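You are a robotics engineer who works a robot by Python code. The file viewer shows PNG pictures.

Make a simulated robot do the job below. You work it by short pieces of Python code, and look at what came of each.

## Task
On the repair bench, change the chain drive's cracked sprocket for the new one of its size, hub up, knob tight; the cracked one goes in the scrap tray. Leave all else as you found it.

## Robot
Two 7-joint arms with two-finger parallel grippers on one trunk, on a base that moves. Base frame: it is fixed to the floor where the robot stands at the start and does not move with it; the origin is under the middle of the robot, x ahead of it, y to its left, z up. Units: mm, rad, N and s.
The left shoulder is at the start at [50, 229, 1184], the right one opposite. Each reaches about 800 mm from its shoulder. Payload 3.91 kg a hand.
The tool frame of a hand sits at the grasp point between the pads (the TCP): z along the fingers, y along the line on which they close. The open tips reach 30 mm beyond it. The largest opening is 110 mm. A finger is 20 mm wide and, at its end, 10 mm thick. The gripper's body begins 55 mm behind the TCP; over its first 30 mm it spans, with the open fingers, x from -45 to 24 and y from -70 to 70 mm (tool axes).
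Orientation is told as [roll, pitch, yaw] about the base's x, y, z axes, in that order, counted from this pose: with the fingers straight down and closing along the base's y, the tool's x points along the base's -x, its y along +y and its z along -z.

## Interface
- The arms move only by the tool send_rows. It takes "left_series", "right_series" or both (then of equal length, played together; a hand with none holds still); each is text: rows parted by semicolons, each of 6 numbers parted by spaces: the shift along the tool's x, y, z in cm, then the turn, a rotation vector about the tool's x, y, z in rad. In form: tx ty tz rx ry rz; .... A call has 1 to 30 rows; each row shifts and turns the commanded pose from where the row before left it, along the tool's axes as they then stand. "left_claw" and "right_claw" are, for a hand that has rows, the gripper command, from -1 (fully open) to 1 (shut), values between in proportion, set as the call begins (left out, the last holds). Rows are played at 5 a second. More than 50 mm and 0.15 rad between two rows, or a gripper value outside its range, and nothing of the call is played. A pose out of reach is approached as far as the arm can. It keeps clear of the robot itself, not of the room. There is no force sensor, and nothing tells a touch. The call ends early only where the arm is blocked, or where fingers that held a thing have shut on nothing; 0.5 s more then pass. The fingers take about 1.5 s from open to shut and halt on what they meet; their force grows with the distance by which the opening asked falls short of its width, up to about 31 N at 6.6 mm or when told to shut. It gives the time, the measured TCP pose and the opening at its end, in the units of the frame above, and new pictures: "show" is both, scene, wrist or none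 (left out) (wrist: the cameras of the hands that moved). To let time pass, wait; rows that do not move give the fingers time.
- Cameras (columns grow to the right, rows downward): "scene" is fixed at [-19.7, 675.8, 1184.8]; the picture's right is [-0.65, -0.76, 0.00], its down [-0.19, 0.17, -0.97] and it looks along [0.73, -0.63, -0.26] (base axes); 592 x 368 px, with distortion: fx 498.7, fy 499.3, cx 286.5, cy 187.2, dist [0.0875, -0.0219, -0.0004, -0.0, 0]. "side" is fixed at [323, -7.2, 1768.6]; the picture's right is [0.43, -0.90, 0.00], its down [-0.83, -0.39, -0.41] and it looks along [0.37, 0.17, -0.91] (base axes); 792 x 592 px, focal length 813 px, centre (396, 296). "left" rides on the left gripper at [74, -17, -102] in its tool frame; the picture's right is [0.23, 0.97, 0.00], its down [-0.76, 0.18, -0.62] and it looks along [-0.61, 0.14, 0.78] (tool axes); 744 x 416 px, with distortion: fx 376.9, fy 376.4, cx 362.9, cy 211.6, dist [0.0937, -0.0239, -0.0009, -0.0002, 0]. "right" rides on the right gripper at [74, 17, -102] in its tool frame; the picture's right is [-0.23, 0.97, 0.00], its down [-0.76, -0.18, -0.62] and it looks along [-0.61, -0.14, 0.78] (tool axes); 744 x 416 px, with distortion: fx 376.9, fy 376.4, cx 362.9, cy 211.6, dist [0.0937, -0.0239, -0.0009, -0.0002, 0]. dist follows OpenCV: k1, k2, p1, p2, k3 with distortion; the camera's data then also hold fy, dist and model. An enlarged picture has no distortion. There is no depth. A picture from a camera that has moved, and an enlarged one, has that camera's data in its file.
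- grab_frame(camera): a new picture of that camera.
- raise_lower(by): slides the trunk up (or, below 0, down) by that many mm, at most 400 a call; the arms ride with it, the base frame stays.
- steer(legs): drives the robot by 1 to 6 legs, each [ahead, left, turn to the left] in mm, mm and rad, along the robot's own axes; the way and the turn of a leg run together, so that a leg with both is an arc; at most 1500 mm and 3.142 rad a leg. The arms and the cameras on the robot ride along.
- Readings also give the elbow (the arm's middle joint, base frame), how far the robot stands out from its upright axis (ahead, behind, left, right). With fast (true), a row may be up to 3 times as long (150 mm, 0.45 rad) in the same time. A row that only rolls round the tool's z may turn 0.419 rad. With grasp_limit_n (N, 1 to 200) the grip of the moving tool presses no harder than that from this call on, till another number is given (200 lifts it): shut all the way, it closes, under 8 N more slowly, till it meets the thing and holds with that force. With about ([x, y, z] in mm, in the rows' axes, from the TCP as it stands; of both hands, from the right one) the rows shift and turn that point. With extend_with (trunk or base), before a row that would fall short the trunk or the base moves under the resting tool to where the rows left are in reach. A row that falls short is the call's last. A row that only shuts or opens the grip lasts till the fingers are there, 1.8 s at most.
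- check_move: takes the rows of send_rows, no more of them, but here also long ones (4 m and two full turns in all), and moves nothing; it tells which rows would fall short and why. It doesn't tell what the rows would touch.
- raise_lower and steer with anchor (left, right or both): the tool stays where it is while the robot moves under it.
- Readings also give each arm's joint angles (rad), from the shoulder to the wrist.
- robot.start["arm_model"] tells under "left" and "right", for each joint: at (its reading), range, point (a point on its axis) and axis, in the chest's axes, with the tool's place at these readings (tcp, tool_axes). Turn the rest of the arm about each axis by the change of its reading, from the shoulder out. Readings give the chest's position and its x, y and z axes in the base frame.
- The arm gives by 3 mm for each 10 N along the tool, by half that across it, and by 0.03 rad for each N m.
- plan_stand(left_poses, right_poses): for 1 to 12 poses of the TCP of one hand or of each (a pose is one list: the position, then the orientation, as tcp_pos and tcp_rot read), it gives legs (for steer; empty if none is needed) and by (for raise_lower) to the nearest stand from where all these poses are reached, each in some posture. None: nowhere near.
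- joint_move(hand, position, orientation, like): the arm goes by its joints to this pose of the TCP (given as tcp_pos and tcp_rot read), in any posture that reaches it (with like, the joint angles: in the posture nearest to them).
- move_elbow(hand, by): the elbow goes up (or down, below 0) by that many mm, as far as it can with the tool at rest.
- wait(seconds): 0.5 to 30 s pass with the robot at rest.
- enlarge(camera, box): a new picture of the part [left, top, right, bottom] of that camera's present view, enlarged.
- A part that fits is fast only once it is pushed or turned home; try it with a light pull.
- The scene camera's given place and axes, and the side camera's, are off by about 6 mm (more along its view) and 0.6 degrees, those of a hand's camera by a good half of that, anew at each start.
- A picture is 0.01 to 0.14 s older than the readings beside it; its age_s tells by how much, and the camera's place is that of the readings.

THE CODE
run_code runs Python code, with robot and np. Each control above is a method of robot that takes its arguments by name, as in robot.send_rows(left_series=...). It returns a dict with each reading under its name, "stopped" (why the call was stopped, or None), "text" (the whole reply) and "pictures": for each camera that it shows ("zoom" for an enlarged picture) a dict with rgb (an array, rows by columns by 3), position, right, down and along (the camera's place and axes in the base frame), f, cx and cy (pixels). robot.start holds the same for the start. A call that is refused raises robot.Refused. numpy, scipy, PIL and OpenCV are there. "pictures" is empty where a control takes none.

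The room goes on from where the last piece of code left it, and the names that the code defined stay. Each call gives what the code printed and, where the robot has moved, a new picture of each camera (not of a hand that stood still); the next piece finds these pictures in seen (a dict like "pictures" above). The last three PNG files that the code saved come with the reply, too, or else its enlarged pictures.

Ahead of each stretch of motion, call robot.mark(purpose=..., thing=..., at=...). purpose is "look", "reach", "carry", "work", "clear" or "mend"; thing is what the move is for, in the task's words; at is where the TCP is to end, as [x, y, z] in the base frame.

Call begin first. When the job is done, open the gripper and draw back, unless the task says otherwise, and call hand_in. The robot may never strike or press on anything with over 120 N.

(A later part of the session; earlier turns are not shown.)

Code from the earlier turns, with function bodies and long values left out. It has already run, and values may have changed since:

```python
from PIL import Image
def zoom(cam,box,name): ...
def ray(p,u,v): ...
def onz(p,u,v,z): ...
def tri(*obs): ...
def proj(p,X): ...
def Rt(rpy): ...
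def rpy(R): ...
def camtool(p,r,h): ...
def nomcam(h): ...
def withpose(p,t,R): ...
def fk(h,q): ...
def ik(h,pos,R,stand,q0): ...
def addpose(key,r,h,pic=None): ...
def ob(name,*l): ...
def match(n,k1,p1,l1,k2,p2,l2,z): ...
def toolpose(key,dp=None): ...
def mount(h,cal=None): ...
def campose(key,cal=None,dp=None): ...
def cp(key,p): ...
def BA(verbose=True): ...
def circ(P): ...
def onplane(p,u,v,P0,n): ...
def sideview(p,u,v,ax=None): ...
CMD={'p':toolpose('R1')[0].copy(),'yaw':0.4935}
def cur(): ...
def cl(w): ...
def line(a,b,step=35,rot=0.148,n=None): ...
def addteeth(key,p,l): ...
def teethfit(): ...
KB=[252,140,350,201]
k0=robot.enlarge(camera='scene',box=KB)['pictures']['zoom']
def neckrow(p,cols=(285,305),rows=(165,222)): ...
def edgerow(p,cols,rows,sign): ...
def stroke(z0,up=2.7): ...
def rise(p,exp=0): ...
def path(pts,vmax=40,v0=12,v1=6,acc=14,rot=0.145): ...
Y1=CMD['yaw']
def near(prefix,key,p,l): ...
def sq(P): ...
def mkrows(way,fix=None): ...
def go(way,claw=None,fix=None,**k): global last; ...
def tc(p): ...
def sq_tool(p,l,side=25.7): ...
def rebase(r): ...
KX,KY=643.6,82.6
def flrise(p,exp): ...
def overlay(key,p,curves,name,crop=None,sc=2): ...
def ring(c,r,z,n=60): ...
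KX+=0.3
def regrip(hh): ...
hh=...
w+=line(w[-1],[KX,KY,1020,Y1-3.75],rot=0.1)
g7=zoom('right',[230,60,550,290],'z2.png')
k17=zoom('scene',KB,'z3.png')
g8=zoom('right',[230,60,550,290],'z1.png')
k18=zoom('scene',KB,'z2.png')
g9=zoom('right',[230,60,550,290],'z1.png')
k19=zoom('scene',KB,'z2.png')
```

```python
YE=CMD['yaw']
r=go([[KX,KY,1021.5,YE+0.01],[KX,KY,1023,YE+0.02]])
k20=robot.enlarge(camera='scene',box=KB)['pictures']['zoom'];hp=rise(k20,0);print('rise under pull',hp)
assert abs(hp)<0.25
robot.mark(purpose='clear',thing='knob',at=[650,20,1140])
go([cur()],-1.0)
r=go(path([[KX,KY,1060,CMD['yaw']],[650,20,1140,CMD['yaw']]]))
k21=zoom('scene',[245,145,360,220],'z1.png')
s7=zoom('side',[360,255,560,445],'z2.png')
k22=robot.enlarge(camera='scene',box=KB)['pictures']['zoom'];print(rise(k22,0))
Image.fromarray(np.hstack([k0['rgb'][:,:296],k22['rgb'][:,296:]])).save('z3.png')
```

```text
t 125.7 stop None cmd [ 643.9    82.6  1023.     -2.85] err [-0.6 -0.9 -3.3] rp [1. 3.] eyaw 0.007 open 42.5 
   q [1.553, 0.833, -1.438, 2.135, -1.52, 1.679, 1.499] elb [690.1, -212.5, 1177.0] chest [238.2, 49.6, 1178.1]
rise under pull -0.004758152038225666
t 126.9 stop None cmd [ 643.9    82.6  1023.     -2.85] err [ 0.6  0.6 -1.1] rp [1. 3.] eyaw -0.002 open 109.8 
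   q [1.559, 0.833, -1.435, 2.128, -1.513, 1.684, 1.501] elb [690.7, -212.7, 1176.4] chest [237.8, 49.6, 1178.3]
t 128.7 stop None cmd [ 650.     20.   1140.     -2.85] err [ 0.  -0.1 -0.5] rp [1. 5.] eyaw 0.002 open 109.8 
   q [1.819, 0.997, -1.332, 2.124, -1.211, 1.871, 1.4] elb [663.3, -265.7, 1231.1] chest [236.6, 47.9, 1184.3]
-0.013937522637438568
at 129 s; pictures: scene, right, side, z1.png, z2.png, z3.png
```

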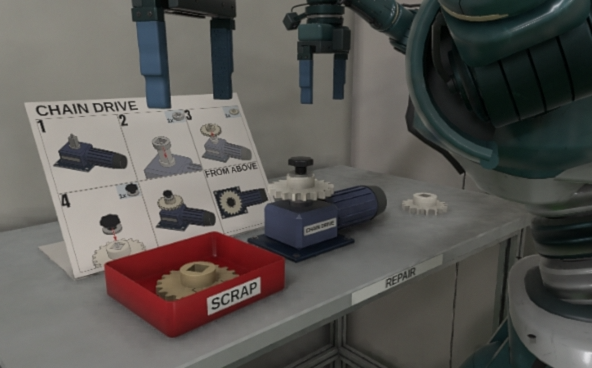

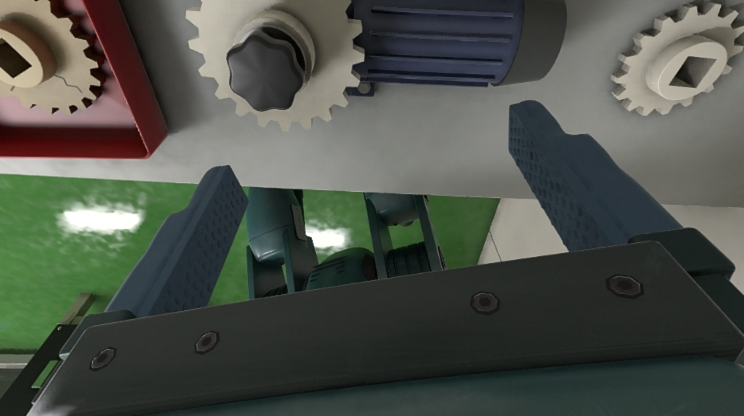

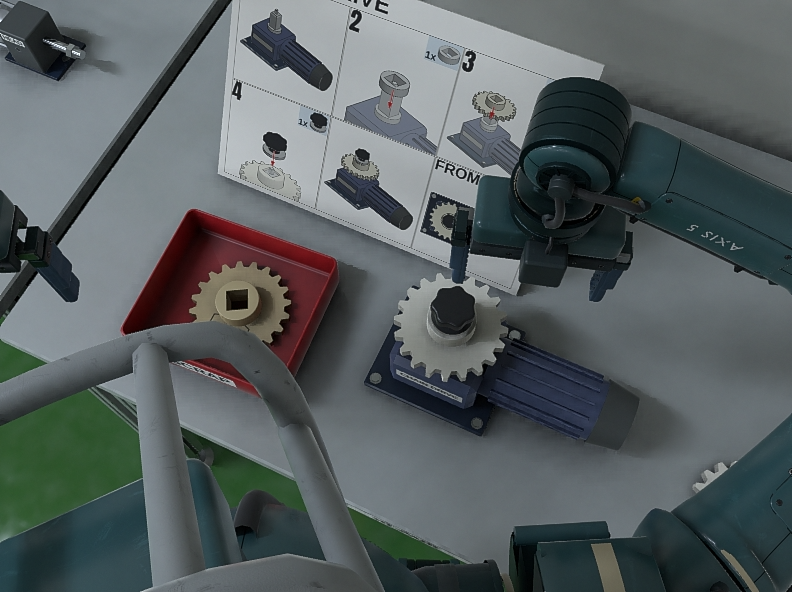

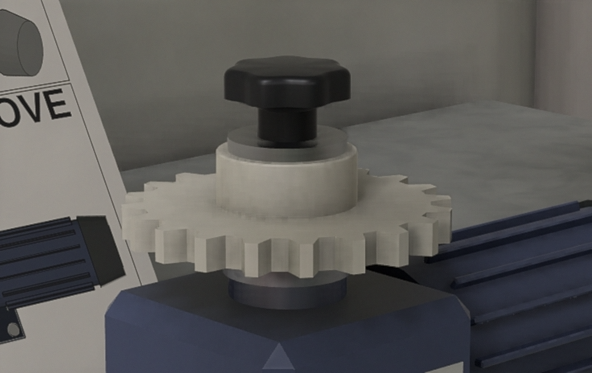

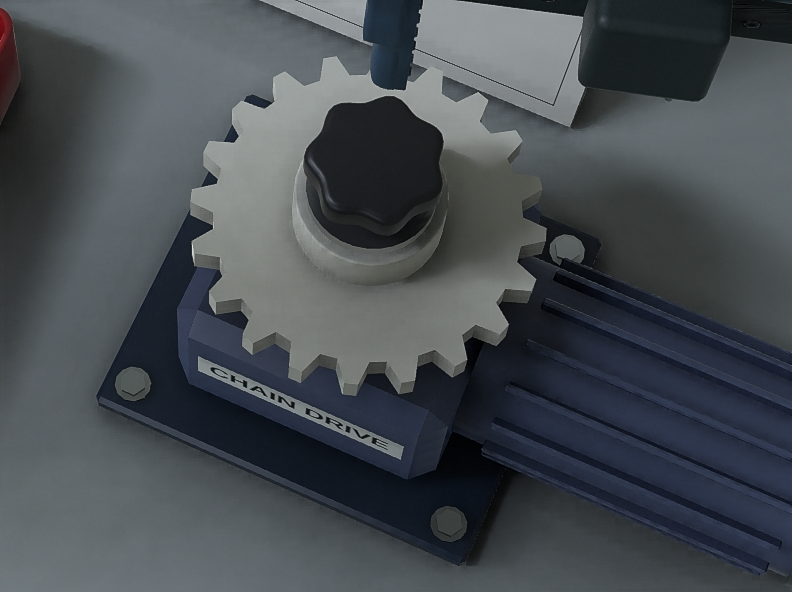

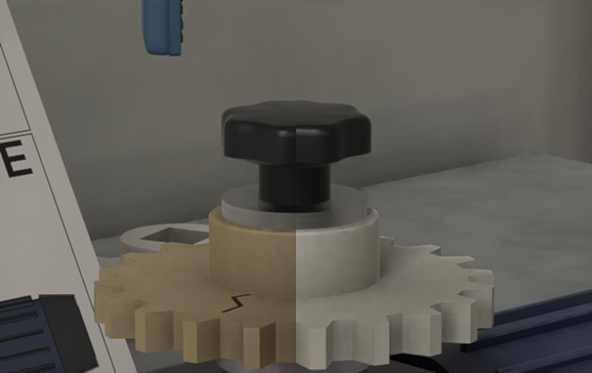

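Request:
hand_in()

```text
Handed in.
```

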